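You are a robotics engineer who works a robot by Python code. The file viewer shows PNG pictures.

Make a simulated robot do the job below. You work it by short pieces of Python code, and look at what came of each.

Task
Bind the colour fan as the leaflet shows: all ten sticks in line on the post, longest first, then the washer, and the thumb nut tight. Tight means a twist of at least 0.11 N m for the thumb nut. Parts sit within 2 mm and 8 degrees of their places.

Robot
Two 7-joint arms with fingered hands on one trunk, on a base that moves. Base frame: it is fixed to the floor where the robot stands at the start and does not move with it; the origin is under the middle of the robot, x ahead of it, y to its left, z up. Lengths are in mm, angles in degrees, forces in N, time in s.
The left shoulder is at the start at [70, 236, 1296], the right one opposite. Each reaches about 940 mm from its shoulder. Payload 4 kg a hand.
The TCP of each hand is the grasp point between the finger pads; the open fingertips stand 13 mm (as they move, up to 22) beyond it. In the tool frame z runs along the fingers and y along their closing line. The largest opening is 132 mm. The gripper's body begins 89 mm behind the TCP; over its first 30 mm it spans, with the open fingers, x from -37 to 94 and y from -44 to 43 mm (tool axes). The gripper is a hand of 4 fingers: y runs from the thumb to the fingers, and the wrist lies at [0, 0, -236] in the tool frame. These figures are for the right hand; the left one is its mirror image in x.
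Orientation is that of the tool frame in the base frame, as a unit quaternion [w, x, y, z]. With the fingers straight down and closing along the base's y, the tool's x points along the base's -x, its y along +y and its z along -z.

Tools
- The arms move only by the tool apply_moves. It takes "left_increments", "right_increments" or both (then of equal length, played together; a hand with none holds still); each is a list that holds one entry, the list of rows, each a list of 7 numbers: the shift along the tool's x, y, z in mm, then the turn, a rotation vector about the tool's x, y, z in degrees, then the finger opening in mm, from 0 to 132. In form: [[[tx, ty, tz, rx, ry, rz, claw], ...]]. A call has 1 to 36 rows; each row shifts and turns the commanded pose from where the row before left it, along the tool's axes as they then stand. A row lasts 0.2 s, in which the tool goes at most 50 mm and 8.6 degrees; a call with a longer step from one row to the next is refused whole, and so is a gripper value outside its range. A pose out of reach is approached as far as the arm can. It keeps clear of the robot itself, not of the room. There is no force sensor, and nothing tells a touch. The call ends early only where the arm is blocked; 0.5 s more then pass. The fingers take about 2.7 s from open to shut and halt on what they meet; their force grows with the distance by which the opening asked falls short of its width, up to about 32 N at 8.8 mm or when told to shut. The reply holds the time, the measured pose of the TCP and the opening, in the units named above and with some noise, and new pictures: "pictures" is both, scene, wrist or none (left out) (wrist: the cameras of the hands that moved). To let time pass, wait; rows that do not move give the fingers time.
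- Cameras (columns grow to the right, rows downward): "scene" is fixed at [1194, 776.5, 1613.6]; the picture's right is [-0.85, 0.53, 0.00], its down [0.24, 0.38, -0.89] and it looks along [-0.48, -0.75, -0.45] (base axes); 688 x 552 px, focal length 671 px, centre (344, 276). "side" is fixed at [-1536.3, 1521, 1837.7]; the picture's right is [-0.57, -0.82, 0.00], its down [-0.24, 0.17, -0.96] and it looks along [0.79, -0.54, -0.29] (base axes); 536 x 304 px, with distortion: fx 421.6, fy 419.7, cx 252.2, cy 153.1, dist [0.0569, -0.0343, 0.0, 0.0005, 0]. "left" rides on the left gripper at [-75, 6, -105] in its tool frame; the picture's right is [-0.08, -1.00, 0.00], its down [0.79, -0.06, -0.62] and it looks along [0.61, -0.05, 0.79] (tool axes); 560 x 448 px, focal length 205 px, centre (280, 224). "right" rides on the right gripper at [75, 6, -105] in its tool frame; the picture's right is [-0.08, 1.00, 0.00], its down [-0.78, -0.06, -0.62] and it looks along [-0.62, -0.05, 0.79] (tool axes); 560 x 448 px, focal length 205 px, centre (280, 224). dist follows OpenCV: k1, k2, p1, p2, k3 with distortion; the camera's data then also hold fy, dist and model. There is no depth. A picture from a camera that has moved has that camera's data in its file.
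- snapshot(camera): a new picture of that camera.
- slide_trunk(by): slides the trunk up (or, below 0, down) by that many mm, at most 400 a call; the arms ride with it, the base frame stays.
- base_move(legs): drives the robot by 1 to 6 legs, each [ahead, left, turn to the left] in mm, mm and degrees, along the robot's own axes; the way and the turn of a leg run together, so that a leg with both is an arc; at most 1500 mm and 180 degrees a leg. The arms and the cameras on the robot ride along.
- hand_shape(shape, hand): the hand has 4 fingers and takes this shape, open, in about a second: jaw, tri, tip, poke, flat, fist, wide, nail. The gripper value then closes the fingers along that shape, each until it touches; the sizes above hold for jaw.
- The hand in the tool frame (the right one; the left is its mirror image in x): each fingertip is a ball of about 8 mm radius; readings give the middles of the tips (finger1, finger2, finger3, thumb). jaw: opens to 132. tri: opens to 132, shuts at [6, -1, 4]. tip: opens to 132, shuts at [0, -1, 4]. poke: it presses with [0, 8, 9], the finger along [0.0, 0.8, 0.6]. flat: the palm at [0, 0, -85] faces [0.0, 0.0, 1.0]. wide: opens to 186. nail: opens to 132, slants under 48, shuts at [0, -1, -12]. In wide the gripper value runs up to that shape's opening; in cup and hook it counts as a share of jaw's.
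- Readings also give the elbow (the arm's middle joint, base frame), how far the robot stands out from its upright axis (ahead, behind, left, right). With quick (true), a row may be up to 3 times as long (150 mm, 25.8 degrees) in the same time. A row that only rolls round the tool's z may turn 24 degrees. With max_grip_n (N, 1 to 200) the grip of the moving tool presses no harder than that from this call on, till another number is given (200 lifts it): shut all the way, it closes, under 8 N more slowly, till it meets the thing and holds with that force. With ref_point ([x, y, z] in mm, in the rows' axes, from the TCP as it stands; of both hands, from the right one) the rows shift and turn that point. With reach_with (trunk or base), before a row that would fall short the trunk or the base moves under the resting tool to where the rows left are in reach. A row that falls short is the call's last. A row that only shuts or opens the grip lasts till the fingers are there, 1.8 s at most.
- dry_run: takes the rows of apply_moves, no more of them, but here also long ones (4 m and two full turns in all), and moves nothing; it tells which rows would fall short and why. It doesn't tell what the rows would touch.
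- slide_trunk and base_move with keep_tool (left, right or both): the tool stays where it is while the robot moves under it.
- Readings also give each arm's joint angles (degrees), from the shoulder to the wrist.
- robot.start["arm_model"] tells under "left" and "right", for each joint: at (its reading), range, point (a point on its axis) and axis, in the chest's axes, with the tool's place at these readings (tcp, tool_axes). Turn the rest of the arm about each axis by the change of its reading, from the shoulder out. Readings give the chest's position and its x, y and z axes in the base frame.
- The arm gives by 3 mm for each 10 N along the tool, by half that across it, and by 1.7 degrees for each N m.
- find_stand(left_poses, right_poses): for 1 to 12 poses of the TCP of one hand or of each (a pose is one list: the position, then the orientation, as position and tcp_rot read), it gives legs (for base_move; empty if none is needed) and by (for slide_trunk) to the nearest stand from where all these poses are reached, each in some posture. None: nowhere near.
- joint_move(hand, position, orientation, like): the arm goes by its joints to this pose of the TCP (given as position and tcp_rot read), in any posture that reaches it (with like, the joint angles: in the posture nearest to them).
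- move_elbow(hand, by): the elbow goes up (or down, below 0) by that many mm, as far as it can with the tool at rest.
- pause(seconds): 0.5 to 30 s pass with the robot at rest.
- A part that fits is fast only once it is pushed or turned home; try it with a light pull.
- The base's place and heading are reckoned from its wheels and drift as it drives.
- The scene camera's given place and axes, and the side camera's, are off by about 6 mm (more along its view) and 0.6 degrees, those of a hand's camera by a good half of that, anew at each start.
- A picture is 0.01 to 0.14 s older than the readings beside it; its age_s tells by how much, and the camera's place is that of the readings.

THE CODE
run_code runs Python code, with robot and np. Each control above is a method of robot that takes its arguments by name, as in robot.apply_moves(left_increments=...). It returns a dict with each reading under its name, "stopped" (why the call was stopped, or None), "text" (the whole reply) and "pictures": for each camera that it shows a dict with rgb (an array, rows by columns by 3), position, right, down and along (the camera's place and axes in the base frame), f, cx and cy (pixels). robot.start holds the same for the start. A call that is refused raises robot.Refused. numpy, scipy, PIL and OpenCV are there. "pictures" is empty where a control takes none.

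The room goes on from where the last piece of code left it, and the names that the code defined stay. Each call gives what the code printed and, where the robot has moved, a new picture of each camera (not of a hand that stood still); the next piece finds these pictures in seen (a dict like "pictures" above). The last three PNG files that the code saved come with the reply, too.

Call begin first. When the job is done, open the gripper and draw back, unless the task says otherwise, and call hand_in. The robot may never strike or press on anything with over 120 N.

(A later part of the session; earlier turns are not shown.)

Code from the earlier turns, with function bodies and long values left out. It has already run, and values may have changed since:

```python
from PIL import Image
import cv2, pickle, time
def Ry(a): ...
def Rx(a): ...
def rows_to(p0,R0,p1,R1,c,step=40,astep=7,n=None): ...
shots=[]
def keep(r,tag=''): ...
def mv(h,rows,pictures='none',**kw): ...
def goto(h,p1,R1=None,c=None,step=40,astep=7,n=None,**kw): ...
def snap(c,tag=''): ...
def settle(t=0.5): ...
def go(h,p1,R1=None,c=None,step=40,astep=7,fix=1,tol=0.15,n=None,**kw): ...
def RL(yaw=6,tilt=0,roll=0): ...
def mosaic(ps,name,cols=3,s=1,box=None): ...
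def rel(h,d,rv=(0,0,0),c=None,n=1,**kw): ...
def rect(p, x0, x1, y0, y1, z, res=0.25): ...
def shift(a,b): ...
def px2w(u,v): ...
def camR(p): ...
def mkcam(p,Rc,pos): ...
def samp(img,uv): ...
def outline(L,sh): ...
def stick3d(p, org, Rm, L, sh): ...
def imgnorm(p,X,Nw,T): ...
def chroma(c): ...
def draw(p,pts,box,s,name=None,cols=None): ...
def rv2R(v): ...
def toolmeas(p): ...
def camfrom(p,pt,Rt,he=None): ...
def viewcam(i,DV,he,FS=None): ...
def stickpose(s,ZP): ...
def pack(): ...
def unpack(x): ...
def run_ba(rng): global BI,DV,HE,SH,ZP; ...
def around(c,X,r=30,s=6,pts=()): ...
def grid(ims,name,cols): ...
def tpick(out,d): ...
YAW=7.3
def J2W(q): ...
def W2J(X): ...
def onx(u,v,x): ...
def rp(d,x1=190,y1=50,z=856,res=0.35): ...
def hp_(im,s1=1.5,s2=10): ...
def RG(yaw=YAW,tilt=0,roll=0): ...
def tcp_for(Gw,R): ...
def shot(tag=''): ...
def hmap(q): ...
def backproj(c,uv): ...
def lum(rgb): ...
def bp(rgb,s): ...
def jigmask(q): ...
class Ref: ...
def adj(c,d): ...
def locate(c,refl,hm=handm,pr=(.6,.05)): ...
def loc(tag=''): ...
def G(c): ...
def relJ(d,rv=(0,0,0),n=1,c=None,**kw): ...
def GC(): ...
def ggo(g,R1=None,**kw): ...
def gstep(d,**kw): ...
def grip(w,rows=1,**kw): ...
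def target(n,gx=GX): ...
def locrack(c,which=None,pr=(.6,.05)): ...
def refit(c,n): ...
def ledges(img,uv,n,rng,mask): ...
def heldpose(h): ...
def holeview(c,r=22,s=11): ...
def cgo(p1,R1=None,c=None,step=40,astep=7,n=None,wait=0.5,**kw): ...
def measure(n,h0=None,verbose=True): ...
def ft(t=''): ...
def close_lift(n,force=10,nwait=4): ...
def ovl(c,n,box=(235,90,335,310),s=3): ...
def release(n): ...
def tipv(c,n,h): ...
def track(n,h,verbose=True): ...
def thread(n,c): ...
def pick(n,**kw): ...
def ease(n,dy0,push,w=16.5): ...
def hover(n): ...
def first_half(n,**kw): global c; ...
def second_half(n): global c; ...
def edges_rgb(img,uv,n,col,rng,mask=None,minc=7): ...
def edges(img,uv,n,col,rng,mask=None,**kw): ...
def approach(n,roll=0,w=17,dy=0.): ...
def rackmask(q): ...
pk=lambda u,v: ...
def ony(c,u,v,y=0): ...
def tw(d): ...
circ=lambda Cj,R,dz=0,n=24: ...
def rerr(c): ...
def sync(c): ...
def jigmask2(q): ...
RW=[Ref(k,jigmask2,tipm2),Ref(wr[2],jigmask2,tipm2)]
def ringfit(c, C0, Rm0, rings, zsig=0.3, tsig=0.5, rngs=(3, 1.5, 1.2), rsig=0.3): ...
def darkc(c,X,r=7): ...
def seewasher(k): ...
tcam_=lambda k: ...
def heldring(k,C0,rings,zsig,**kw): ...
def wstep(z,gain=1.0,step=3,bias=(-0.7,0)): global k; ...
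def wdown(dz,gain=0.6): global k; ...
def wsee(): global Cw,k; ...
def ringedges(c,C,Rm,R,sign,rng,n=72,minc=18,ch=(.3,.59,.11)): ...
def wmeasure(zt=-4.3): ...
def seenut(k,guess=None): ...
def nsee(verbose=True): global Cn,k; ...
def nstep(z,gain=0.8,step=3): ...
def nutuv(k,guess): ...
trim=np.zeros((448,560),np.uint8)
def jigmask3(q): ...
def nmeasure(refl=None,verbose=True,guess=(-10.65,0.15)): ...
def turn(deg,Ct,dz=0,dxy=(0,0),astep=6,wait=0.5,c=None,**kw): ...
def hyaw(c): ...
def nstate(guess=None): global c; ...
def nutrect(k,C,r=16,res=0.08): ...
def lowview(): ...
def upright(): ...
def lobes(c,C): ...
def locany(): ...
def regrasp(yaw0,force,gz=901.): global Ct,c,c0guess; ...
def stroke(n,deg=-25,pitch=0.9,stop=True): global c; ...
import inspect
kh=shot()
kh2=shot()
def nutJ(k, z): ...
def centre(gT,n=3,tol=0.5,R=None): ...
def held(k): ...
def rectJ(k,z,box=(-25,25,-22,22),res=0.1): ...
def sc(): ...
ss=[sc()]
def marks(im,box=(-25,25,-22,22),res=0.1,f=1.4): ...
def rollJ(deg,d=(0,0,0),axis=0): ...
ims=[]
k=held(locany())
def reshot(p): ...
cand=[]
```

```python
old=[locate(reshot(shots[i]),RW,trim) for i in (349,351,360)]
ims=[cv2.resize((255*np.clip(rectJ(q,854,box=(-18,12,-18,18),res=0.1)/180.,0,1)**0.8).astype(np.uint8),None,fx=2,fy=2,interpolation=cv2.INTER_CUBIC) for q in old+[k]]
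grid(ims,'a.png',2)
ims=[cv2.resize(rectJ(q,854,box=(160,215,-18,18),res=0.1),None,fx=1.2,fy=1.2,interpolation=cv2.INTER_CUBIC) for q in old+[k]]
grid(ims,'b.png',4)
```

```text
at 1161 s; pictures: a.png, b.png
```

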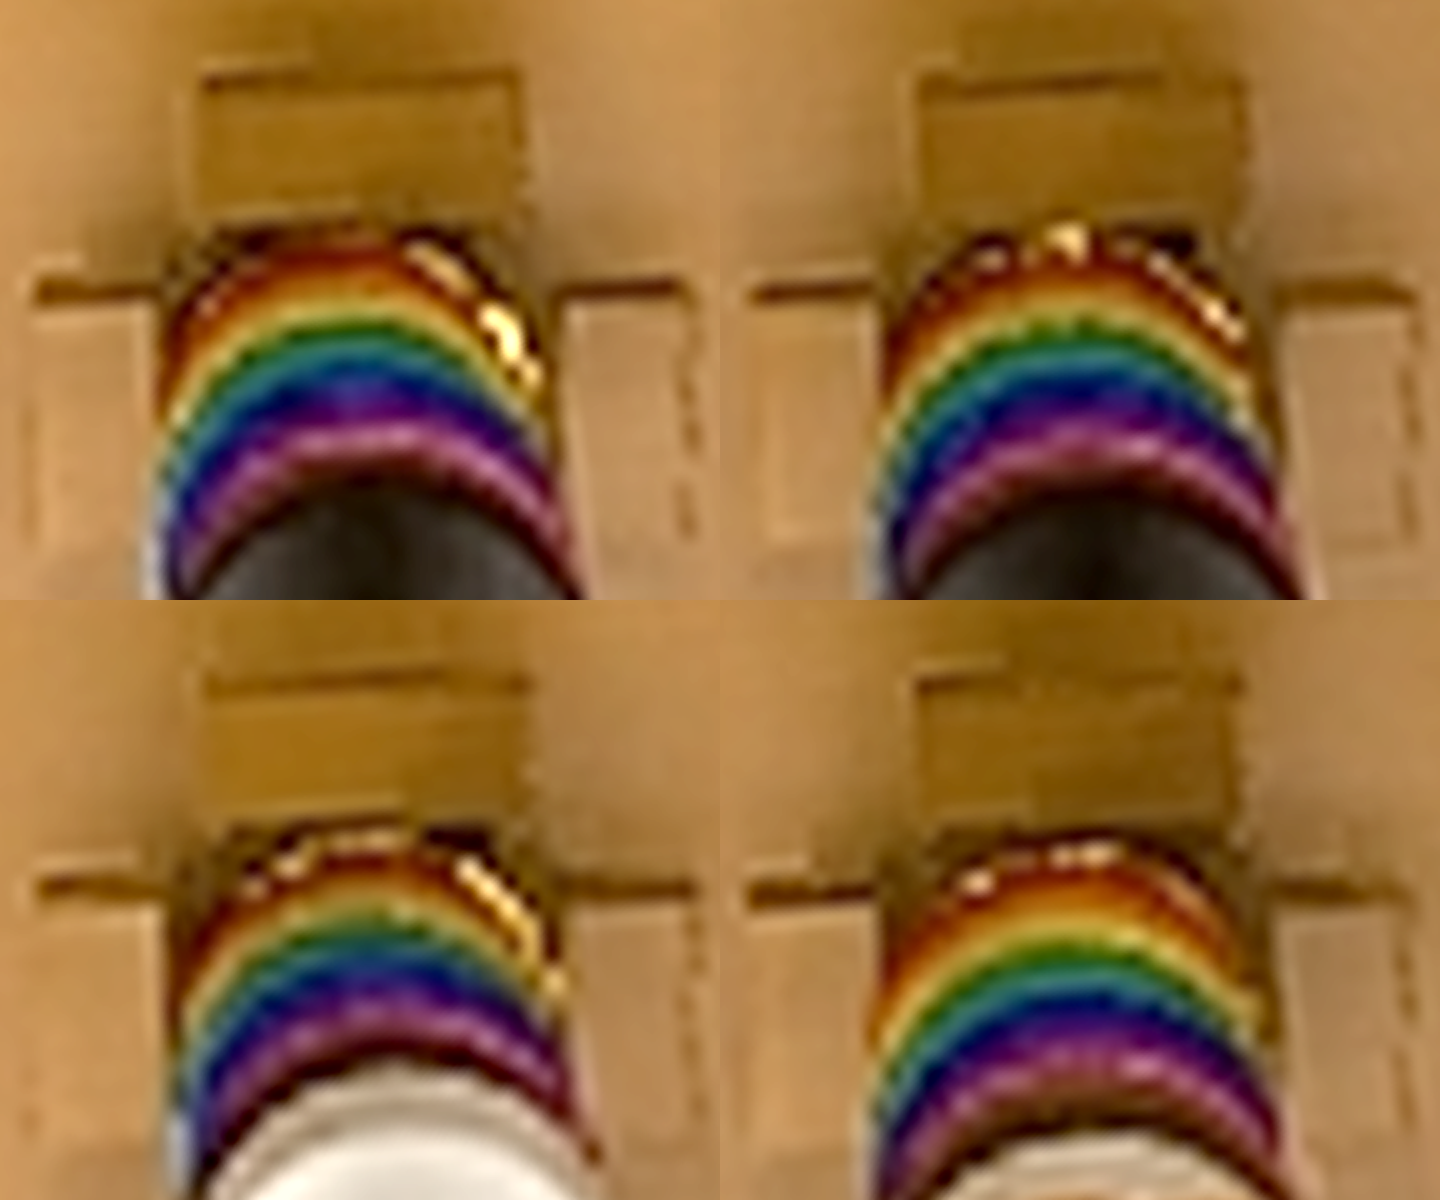

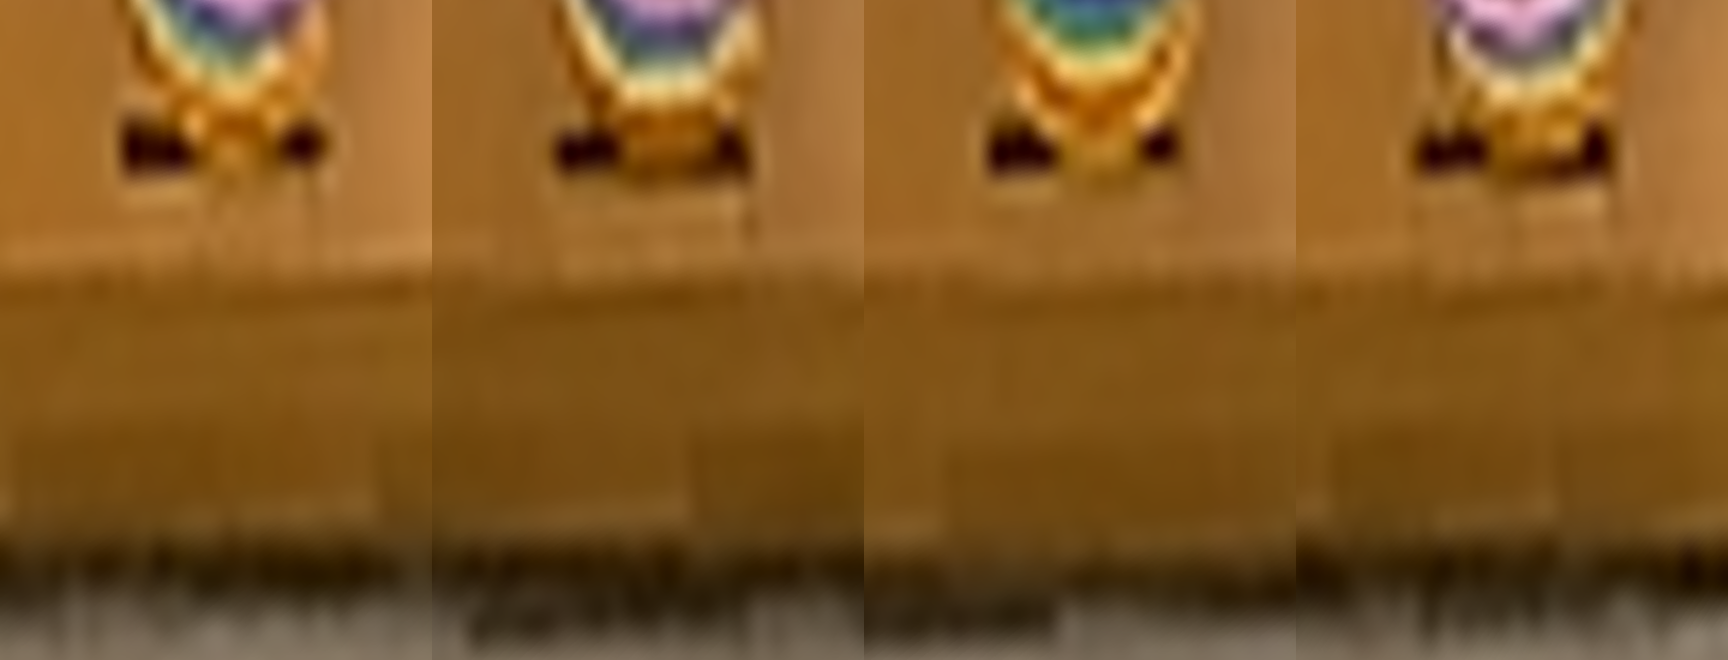

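```python
def rj(q):return cv2.resize((255*np.clip(rectJ(q,854,box=(-18,12,-18,18),res=0.1)/180.,0,1)**0.8).astype(np.uint8),None,fx=1.5,fy=1.5,interpolation=cv2.INTER_CUBIC)
ims=[rj(old[1]),rj(k)]
for d in ([0.7,-0.6,0],[0.6,0,0]):
    gstep(d,step=1);k=held(locany());ims.append(rj(k))
grid(ims,'a.png',2)
```

```text
yaw 0.21 err 0.21 N [  2.01   0.52 903.36] C [ 1.73 -0.34 -2.12] lobe 10.6 G-GC [-0.38 -2.73  0.91]
yaw 0.21 err 0.21 N [  2.64   1.36 902.92] C [ 2.17 -0.54 -2.13] lobe 10.1 G-GC [-0.78 -2.09  0.47]
at 1163 s; pictures: scene, side, a.png
```

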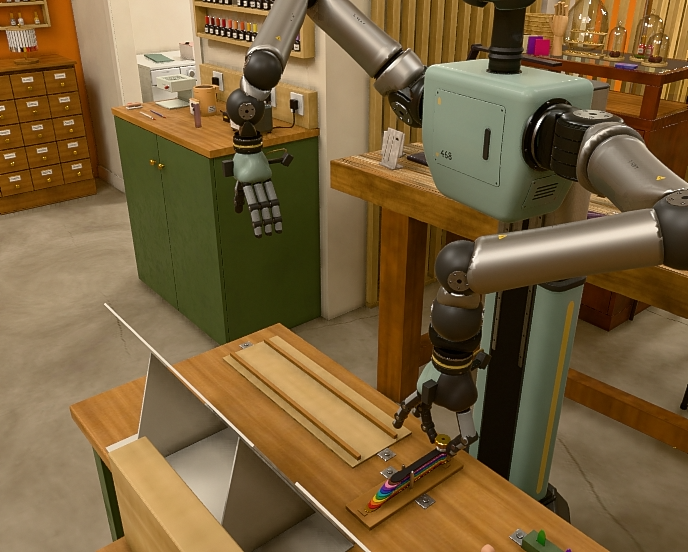

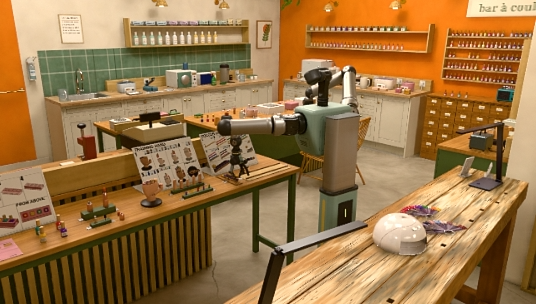

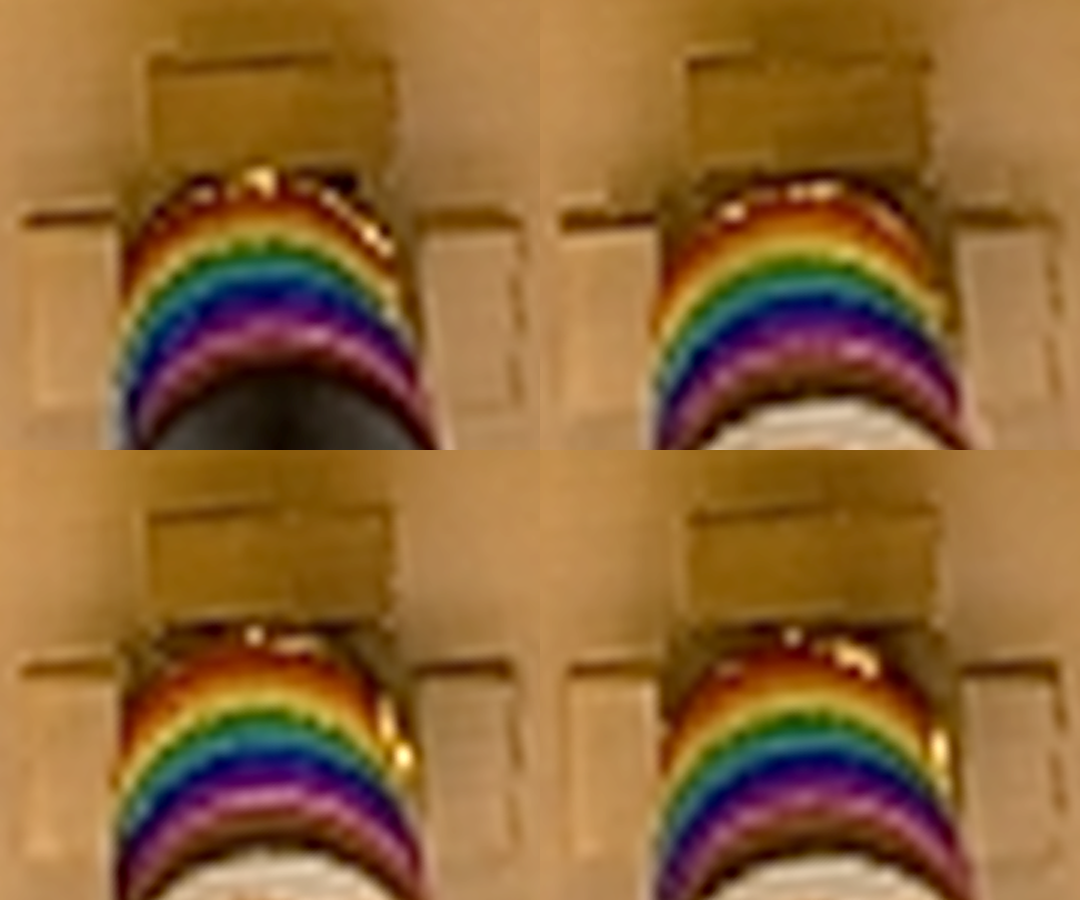

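```python
ims=[rj(old[1])]
for d in ([0.6,-0.5,0.5],[0.6,0,0],[0.5,0,0]):
    gstep(d,step=1);k=held(locany());ims.append(rj(k));print(G(k))
    if k['C'][0]<0.9:break
grid(ims,'a.png',2)
```

```text
yaw 0.20 err 0.20 N [  2.9   -0.43 901.9 ] C [ 1.12 -0.08 -2.14] lobe 10.5 G-GC [-0.07 -2.93 -1.08]
[  1.82  -0.53 895.7 ]
yaw 0.20 err 0.20 N [  2.92  -0.42 901.95] C [ 1.14 -0.1  -2.14] lobe 10.6 G-GC [-0.68 -2.93 -1.03]
[  1.81  -0.53 895.75]
yaw 0.19 err 0.19 N [  3.16  -0.02 902.13] C [ 0.94 -0.14 -2.11] lobe 10.5 G-GC [-0.73 -2.57 -0.81]
[  2.25  -0.18 895.97]
at 1166 s; pictures: scene, side, a.png
```

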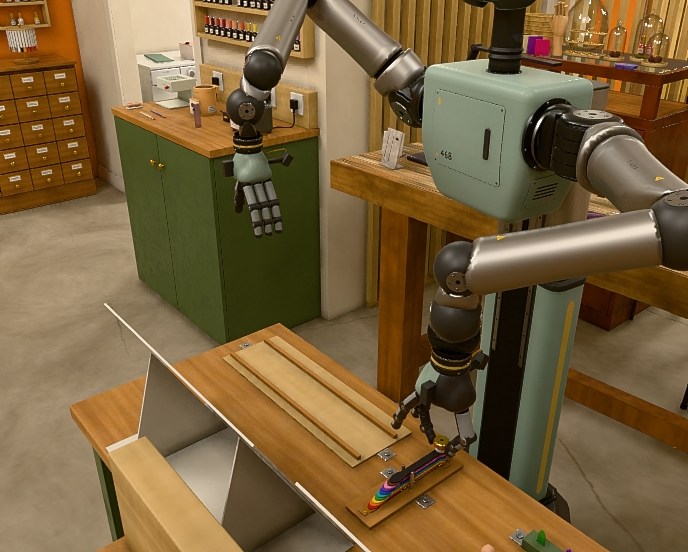

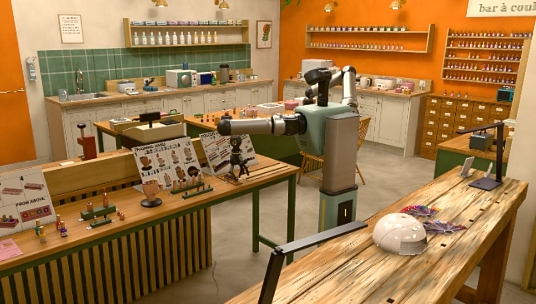

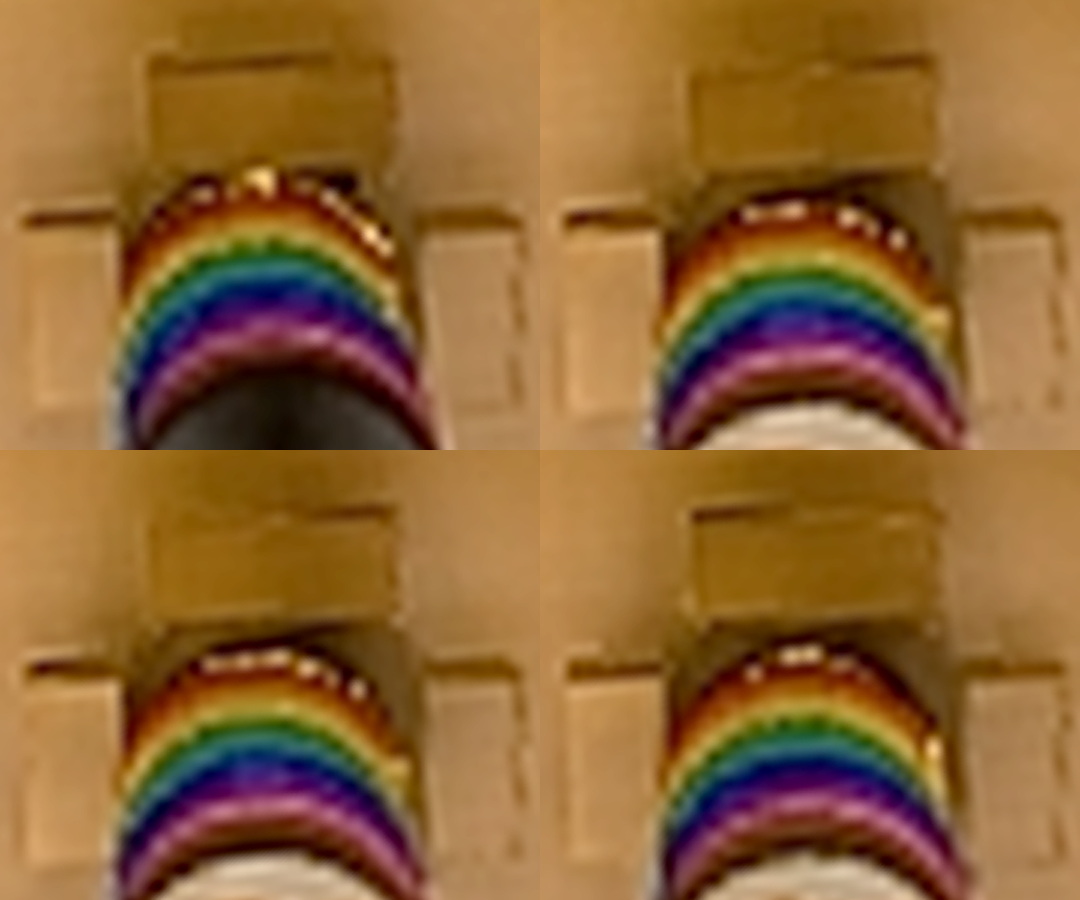

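```python
ims=[rj(old[1])]
gstep([-0.8,0,-1.2],step=1);k=held(locany());ims.append(rj(k));print(G(k))
grip(30,2,max_grip_n=6);settle(0.5);grip(40,2);ft('open')
k=locany();print(nutJ(k,903.2),k['lob']);ims.append(rj(k))
grid(ims,'a.png',3)
ss.append(sc())
Image.fromarray(np.hstack([x[430:535,345:465] for x in (ss[-2],ss[-1])])).resize((1920,840),Image.LANCZOS).save('b.png')
```

```text
yaw 0.19 err 0.19 N [  3.43   0.21 901.7 ] C [ 1.47 -0.51 -2.13] lobe 11.5 G-GC [-0.19 -2.71 -0.05]
[  2.    -0.31 895.53]
open 1171.2 39.8 [[-23.1, 101.3, -12.2], [-0.1, 28.3, 5.5], [23.5, 102.1, -11.8], [0.5, -29.1, 4.2]]
[  2.29  -0.43 903.2 ] (np.float64(9.542942508320802), np.float64(0.297924213193192))
at 1171 s; pictures: scene, left, side, a.png, b.png
```

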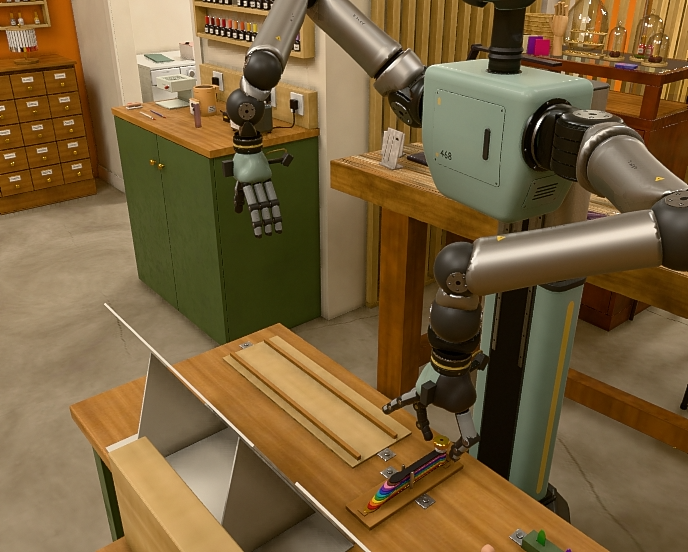

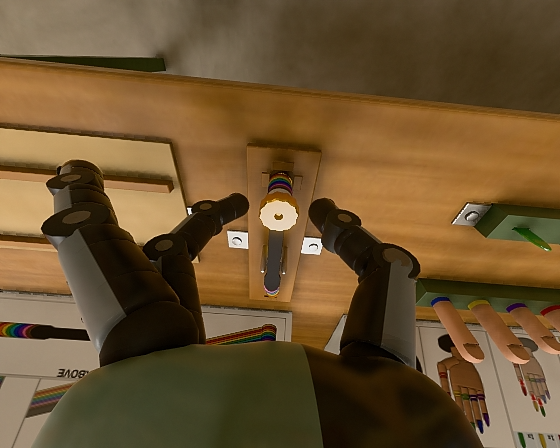

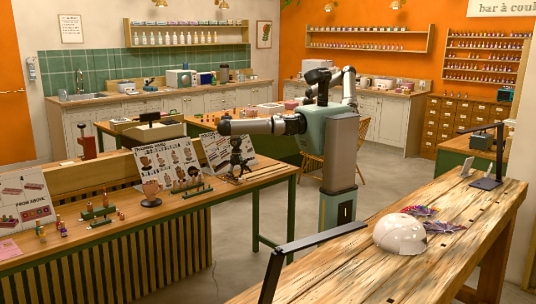

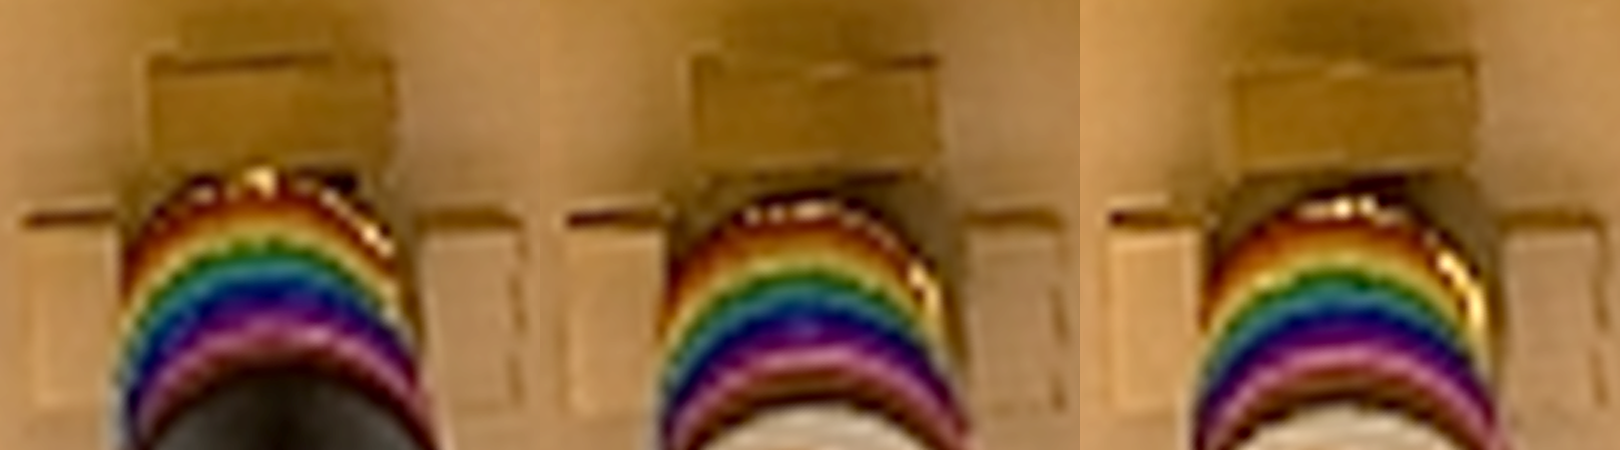

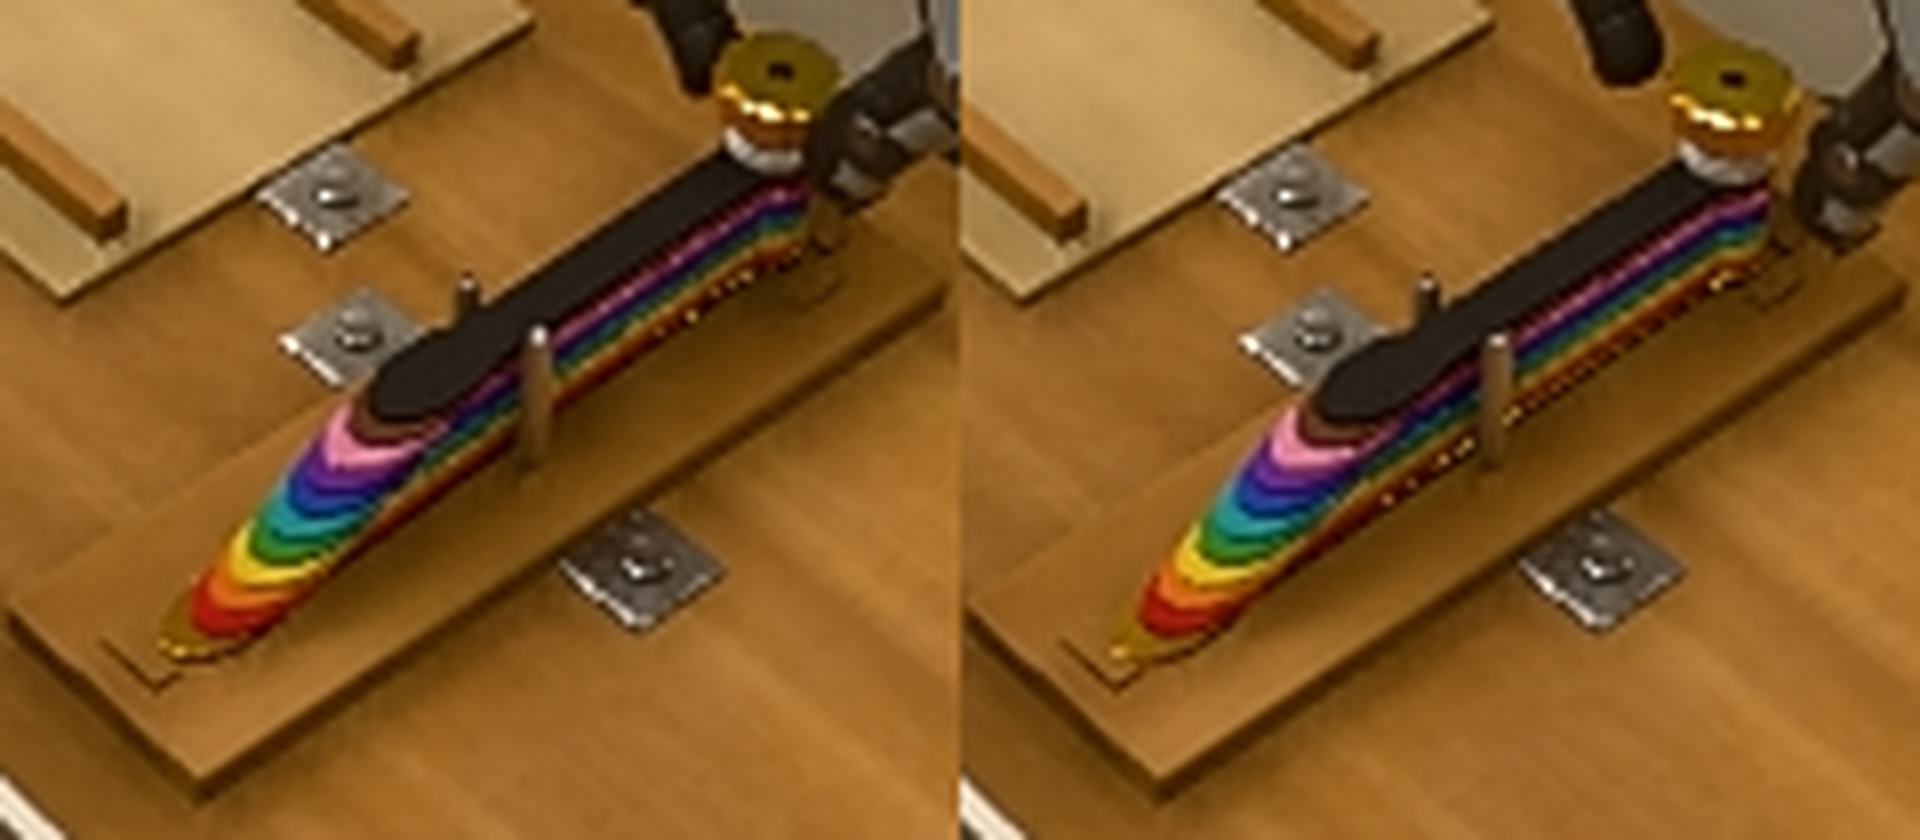

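```python
gstep([0,0,20],step=6);ggo([10,0,935],RG(),step=8);k=locany();sync(k)
kl5=lowview()
ggo([35,0,927],step=8);kh3=shot();print(W2J(kh3['position']))
ggo([35,-25,927],step=8);kh4=shot();print(W2J(kh4['position']))
ggo([35,0,927],step=8)
Image.fromarray(np.hstack([q['rgb'][20:200,240:360][::-1,::-1] for q in (kh,kh3)])).resize((1440,1080),Image.LANCZOS).save('a.png')
Image.fromarray(np.hstack([q['rgb'][20:200,270:410][::-1,::-1] for q in (kh2,kh4)])).resize((1680,1080),Image.LANCZOS).save('b.png')
```

```text
[-72.02  -6.68 904.81] [55.9, 72.9, -121.7, 127.5, 63.5, -47.3, -36.2] [-0.07  0.19 -0.19]
[-97.41  -4.03 904.06]
[-98.97 -29.15 903.01]
at 1186 s; pictures: scene, left, side, a.png, b.png
```

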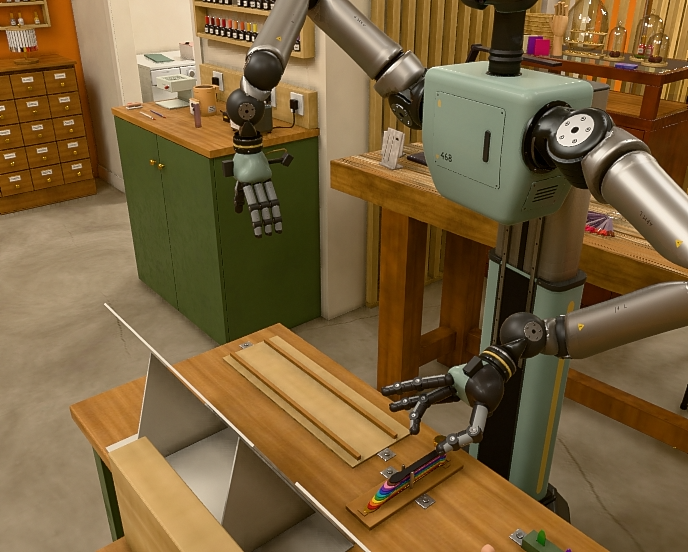

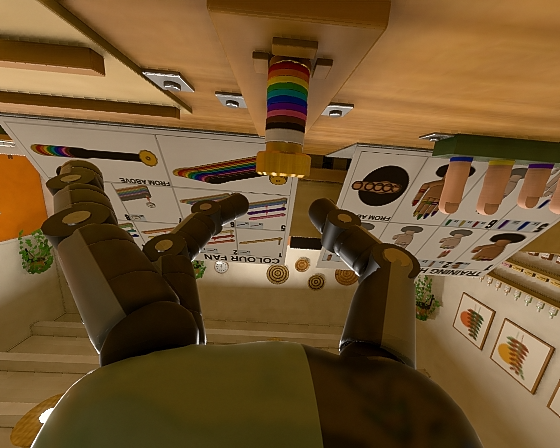

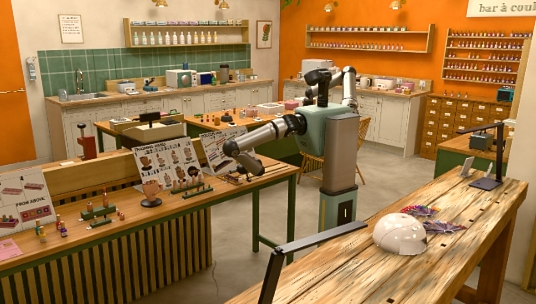

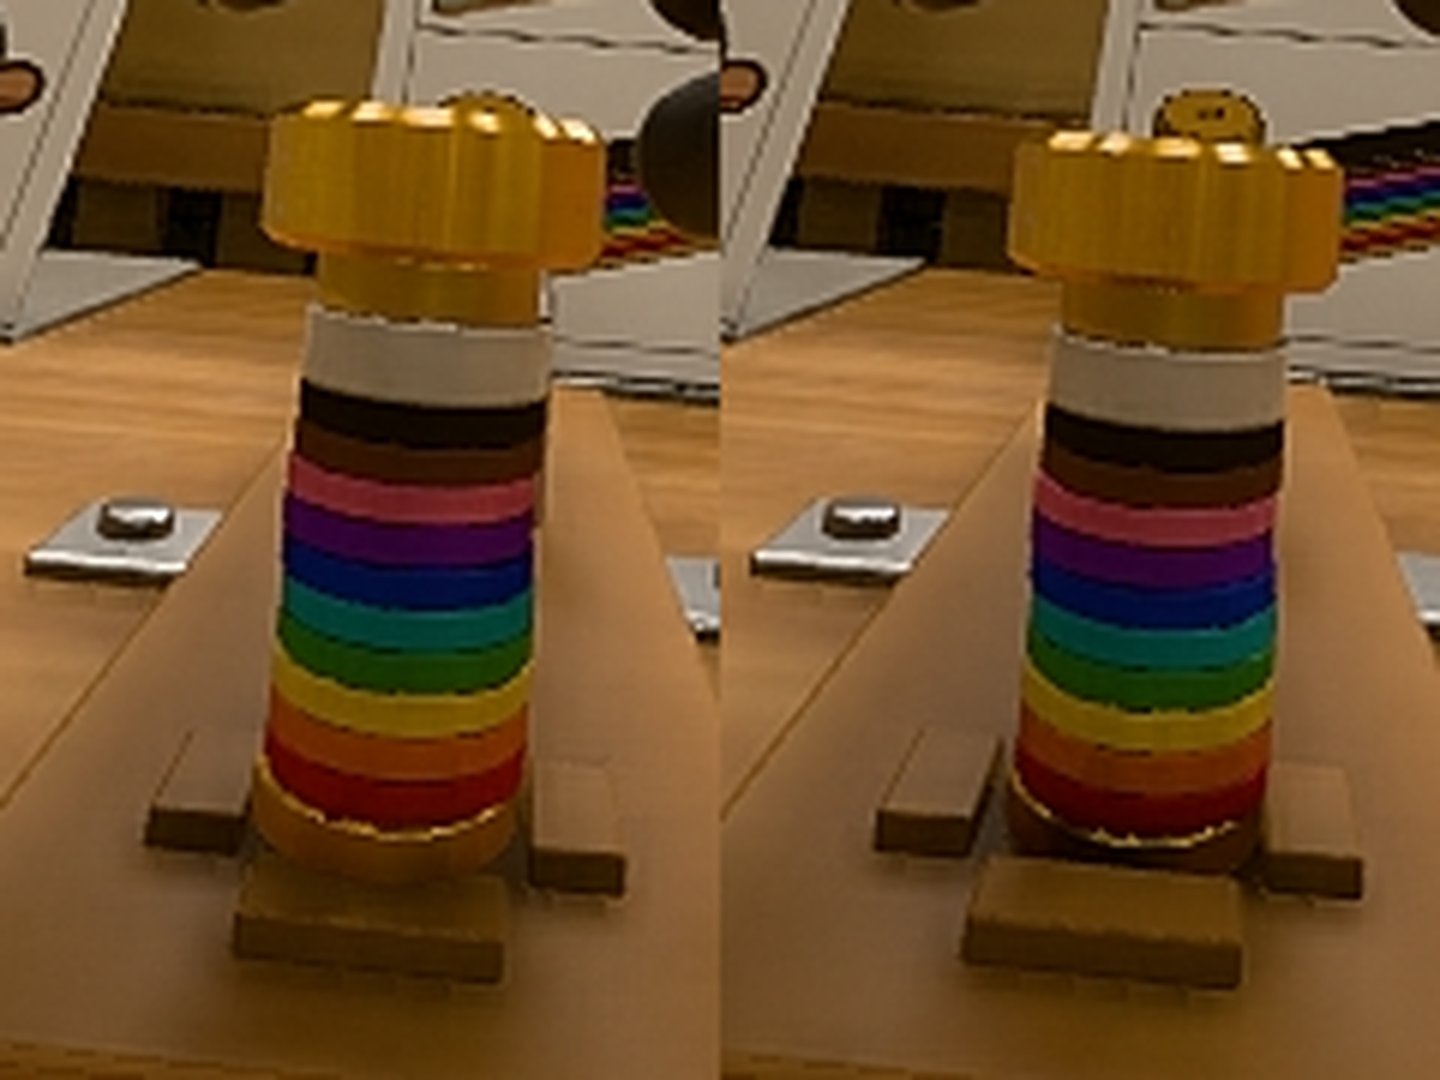

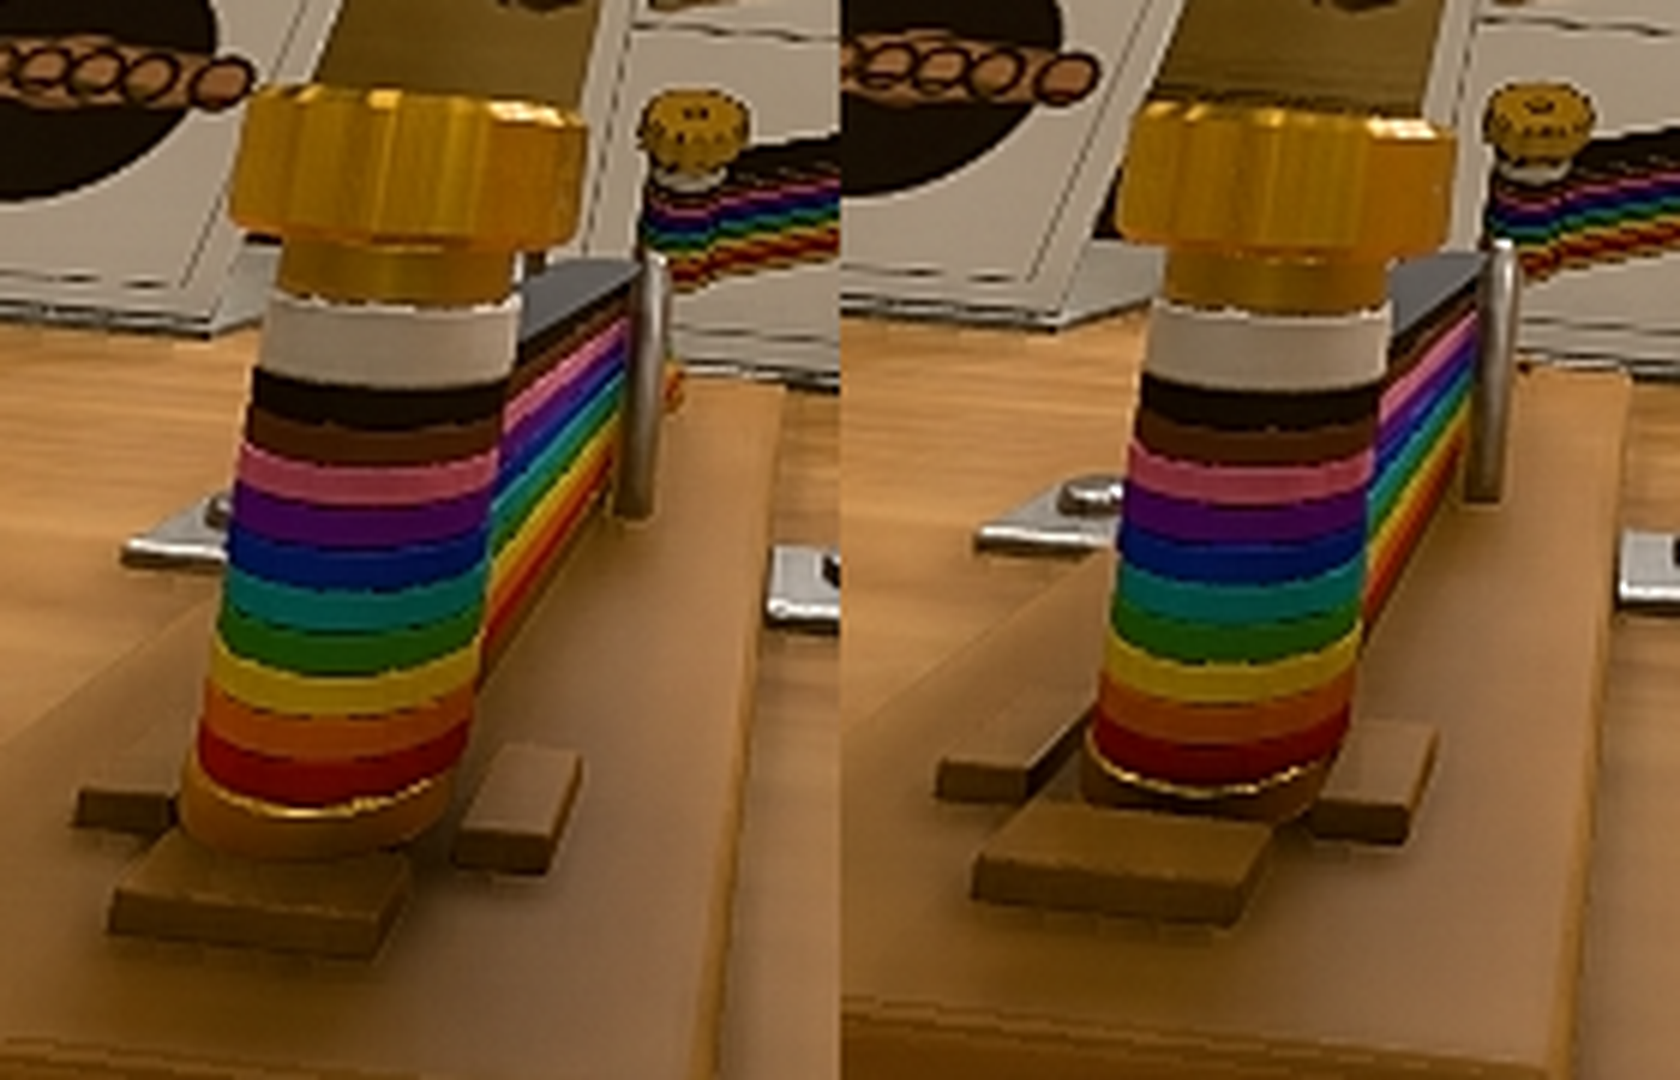

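```python
ggo([62,0,935],step=10);upright()
ggo([2,0,922],RG(YAW+24),step=10);k=locany();sync(k)
N0=nutJ(k,903.3);print(G(k),N0,k['lob'],hyaw(k))
ggo([N0[0],N0[1],905],RG(YAW+24),step=4)
k=centre([N0[0],N0[1]-0.5,898.8])
N0=nutJ(k,903.3);print(G(k),N0,k['C'],k['lob'],hyaw(k))
k_free=k
grip(32,1,max_grip_n=10)
mv('left',[[0,0,0,0,0,0,0]]*2,max_grip_n=10);settle(1.2);ft('gripped')
k=locany();print(G(k),nutJ(k,903.3),k['C'],k['lob'],hyaw(k))
Ct=k['C'].copy()
draw(k,[],(200,130,380,310),5,'c.png')
```

```text
[94.3, 64.6, -97.6, 109.1, -83.0, 2.5, 52.0] [-0.06 -0.03  0.06] [ 0.96  0.02 -0.83]
[  3.72  -0.68 921.19] [  2.34   0.   903.3 ] (np.float64(16.274041203261113), np.float64(0.2886955768492531)) 23.8359939944518
[  2.42   0.2  899.11] [  2.45   0.26 903.3 ] [ 0.04  0.06 -0.13] (np.float64(15.911676162626721), np.float64(0.2793232962117019)) 24.32011433696182
gripped 1203.9 19.7 [[-23.3, 77.3, 4.6], [0.3, 18.6, 4.3], [23.1, 77.7, 3.5], [0.8, -18.6, 2.6]]
[  1.47  -0.01 898.82] [  2.07  -0.86 903.3 ] [ 0.19  1.13 -0.36] (np.float64(15.125254450964237), np.float64(0.39834884733371095)) 24.3884638264073
at 1204 s; pictures: scene, left, side, c.png
```

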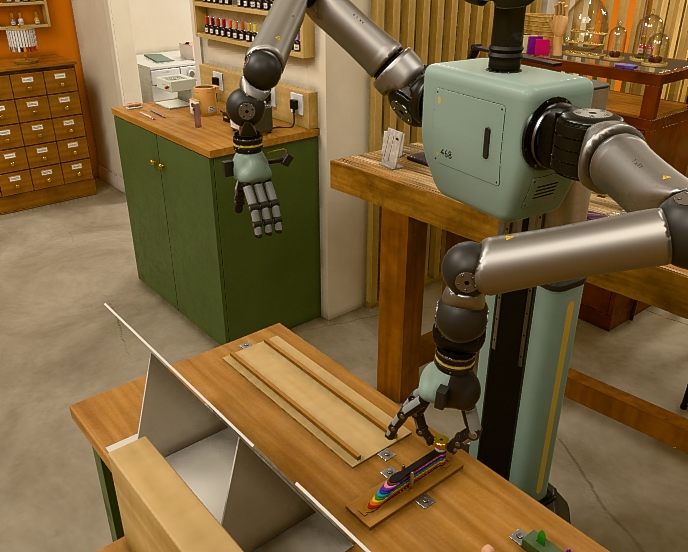

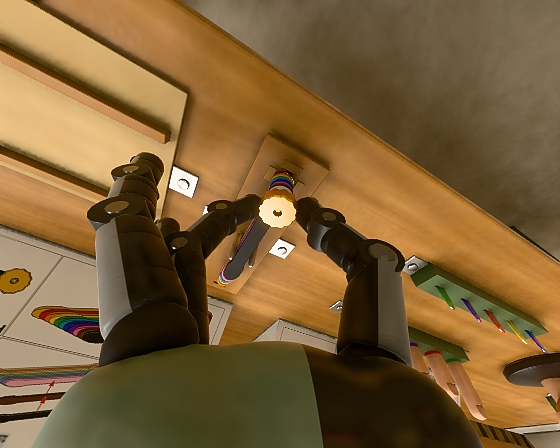

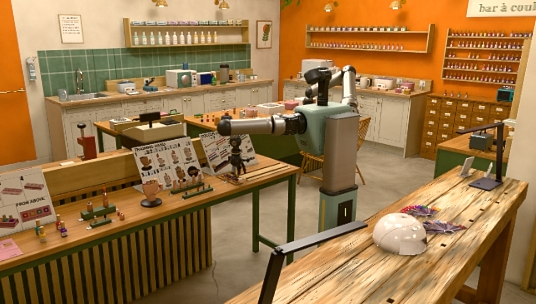

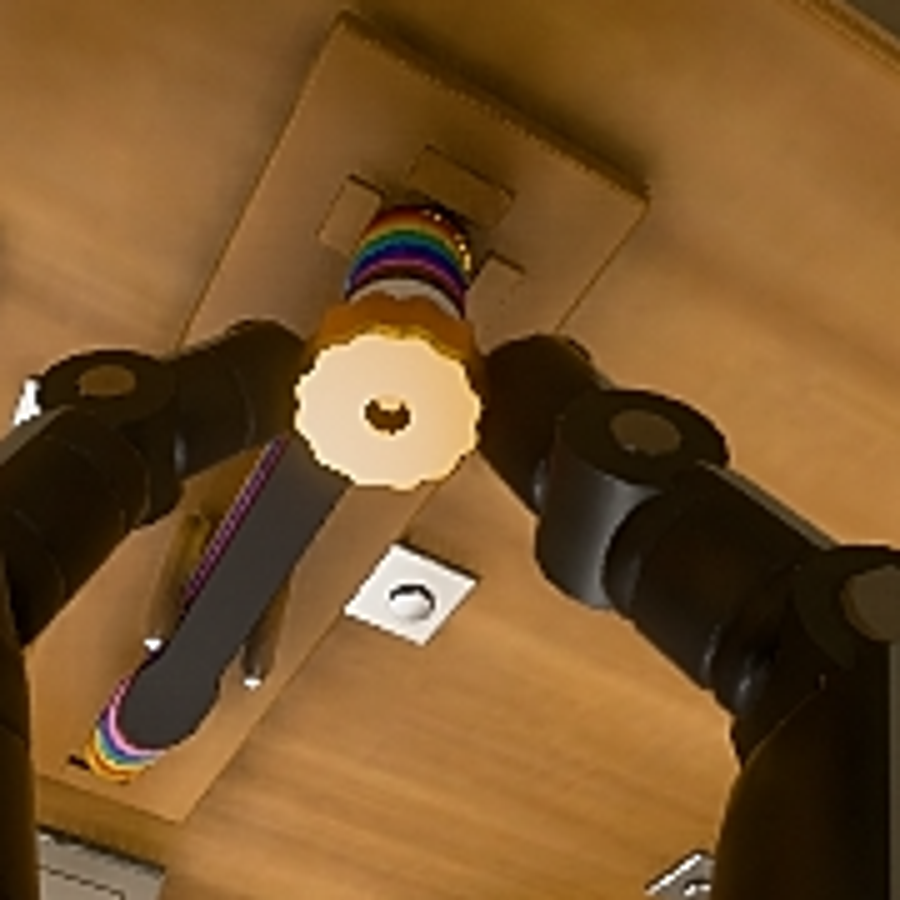

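```python
NT=np.array([1.4,-0.1])
def tstep(deg,dz=0):
    global k
    k0=k;e=NT-k['N'][:2]
    turn(deg,Ct,dxy=np.clip(0.5*e,-0.8,0.8),dz=dz,astep=3);k=held(locany());ft('   ')
    return k
k=held(k);vs=[nutrect(k,k['C'],res=0.1)]
for i in range(4):
    tstep(-6,dz=-0.8 if i==0 else 0);vs.append(nutrect(k,k['C'],res=0.1))
grid(vs,'a.png',5)
draw(k,[],(200,130,380,310),5,'c.png')
```

```text
yaw 24.39 err 0.39 N [  2.04  -0.87 903.34] C [ 0.16  1.13 -0.4 ] lobe 15.1 G-GC [-0.75  0.68  1.26]
yaw 18.25 err 0.25 N [  2.53  -0.22 902.89] C [ 0.72  1.03 -0.36] lobe 16.5 G-GC [-0.45  0.69  1.65]
    1205.0 19.7 [[-23.3, 77.3, 4.6], [0.3, 18.6, 4.3], [23.1, 77.7, 3.5], [0.8, -18.6, 2.6]]
yaw 12.19 err 0.19 N [  2.15  -1.16 902.57] C [ 0.71  1.1  -0.36] lobe 15.7 G-GC [-0.29 -0.22  1.33]
    1206.3 19.7 [[-23.3, 77.3, 4.6], [0.3, 18.6, 4.3], [23.1, 77.7, 3.5], [0.8, -18.6, 2.6]]
yaw 6.08 err 0.08 N [  1.27  -0.19 901.56] C [ 0.66  1.05 -0.36] lobe 16.5 G-GC [-0.73  0.25  0.32]
    1207.6 19.7 [[-23.3, 77.3, 4.6], [0.3, 18.6, 4.3], [23.1, 77.7, 3.5], [0.8, -18.6, 2.6]]
yaw 0.33 err 0.33 N [  1.24  -0.3  901.7 ] C [ 0.48  1.07 -0.36] lobe 15.7 G-GC [-0.68  0.15  0.46]
    1208.8 19.7 [[-23.3, 77.3, 4.6], [0.3, 18.6, 4.3], [23.1, 77.7, 3.5], [0.8, -18.6, 2.6]]
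at 1209 s; pictures: scene, left, side, a.png, c.png
```

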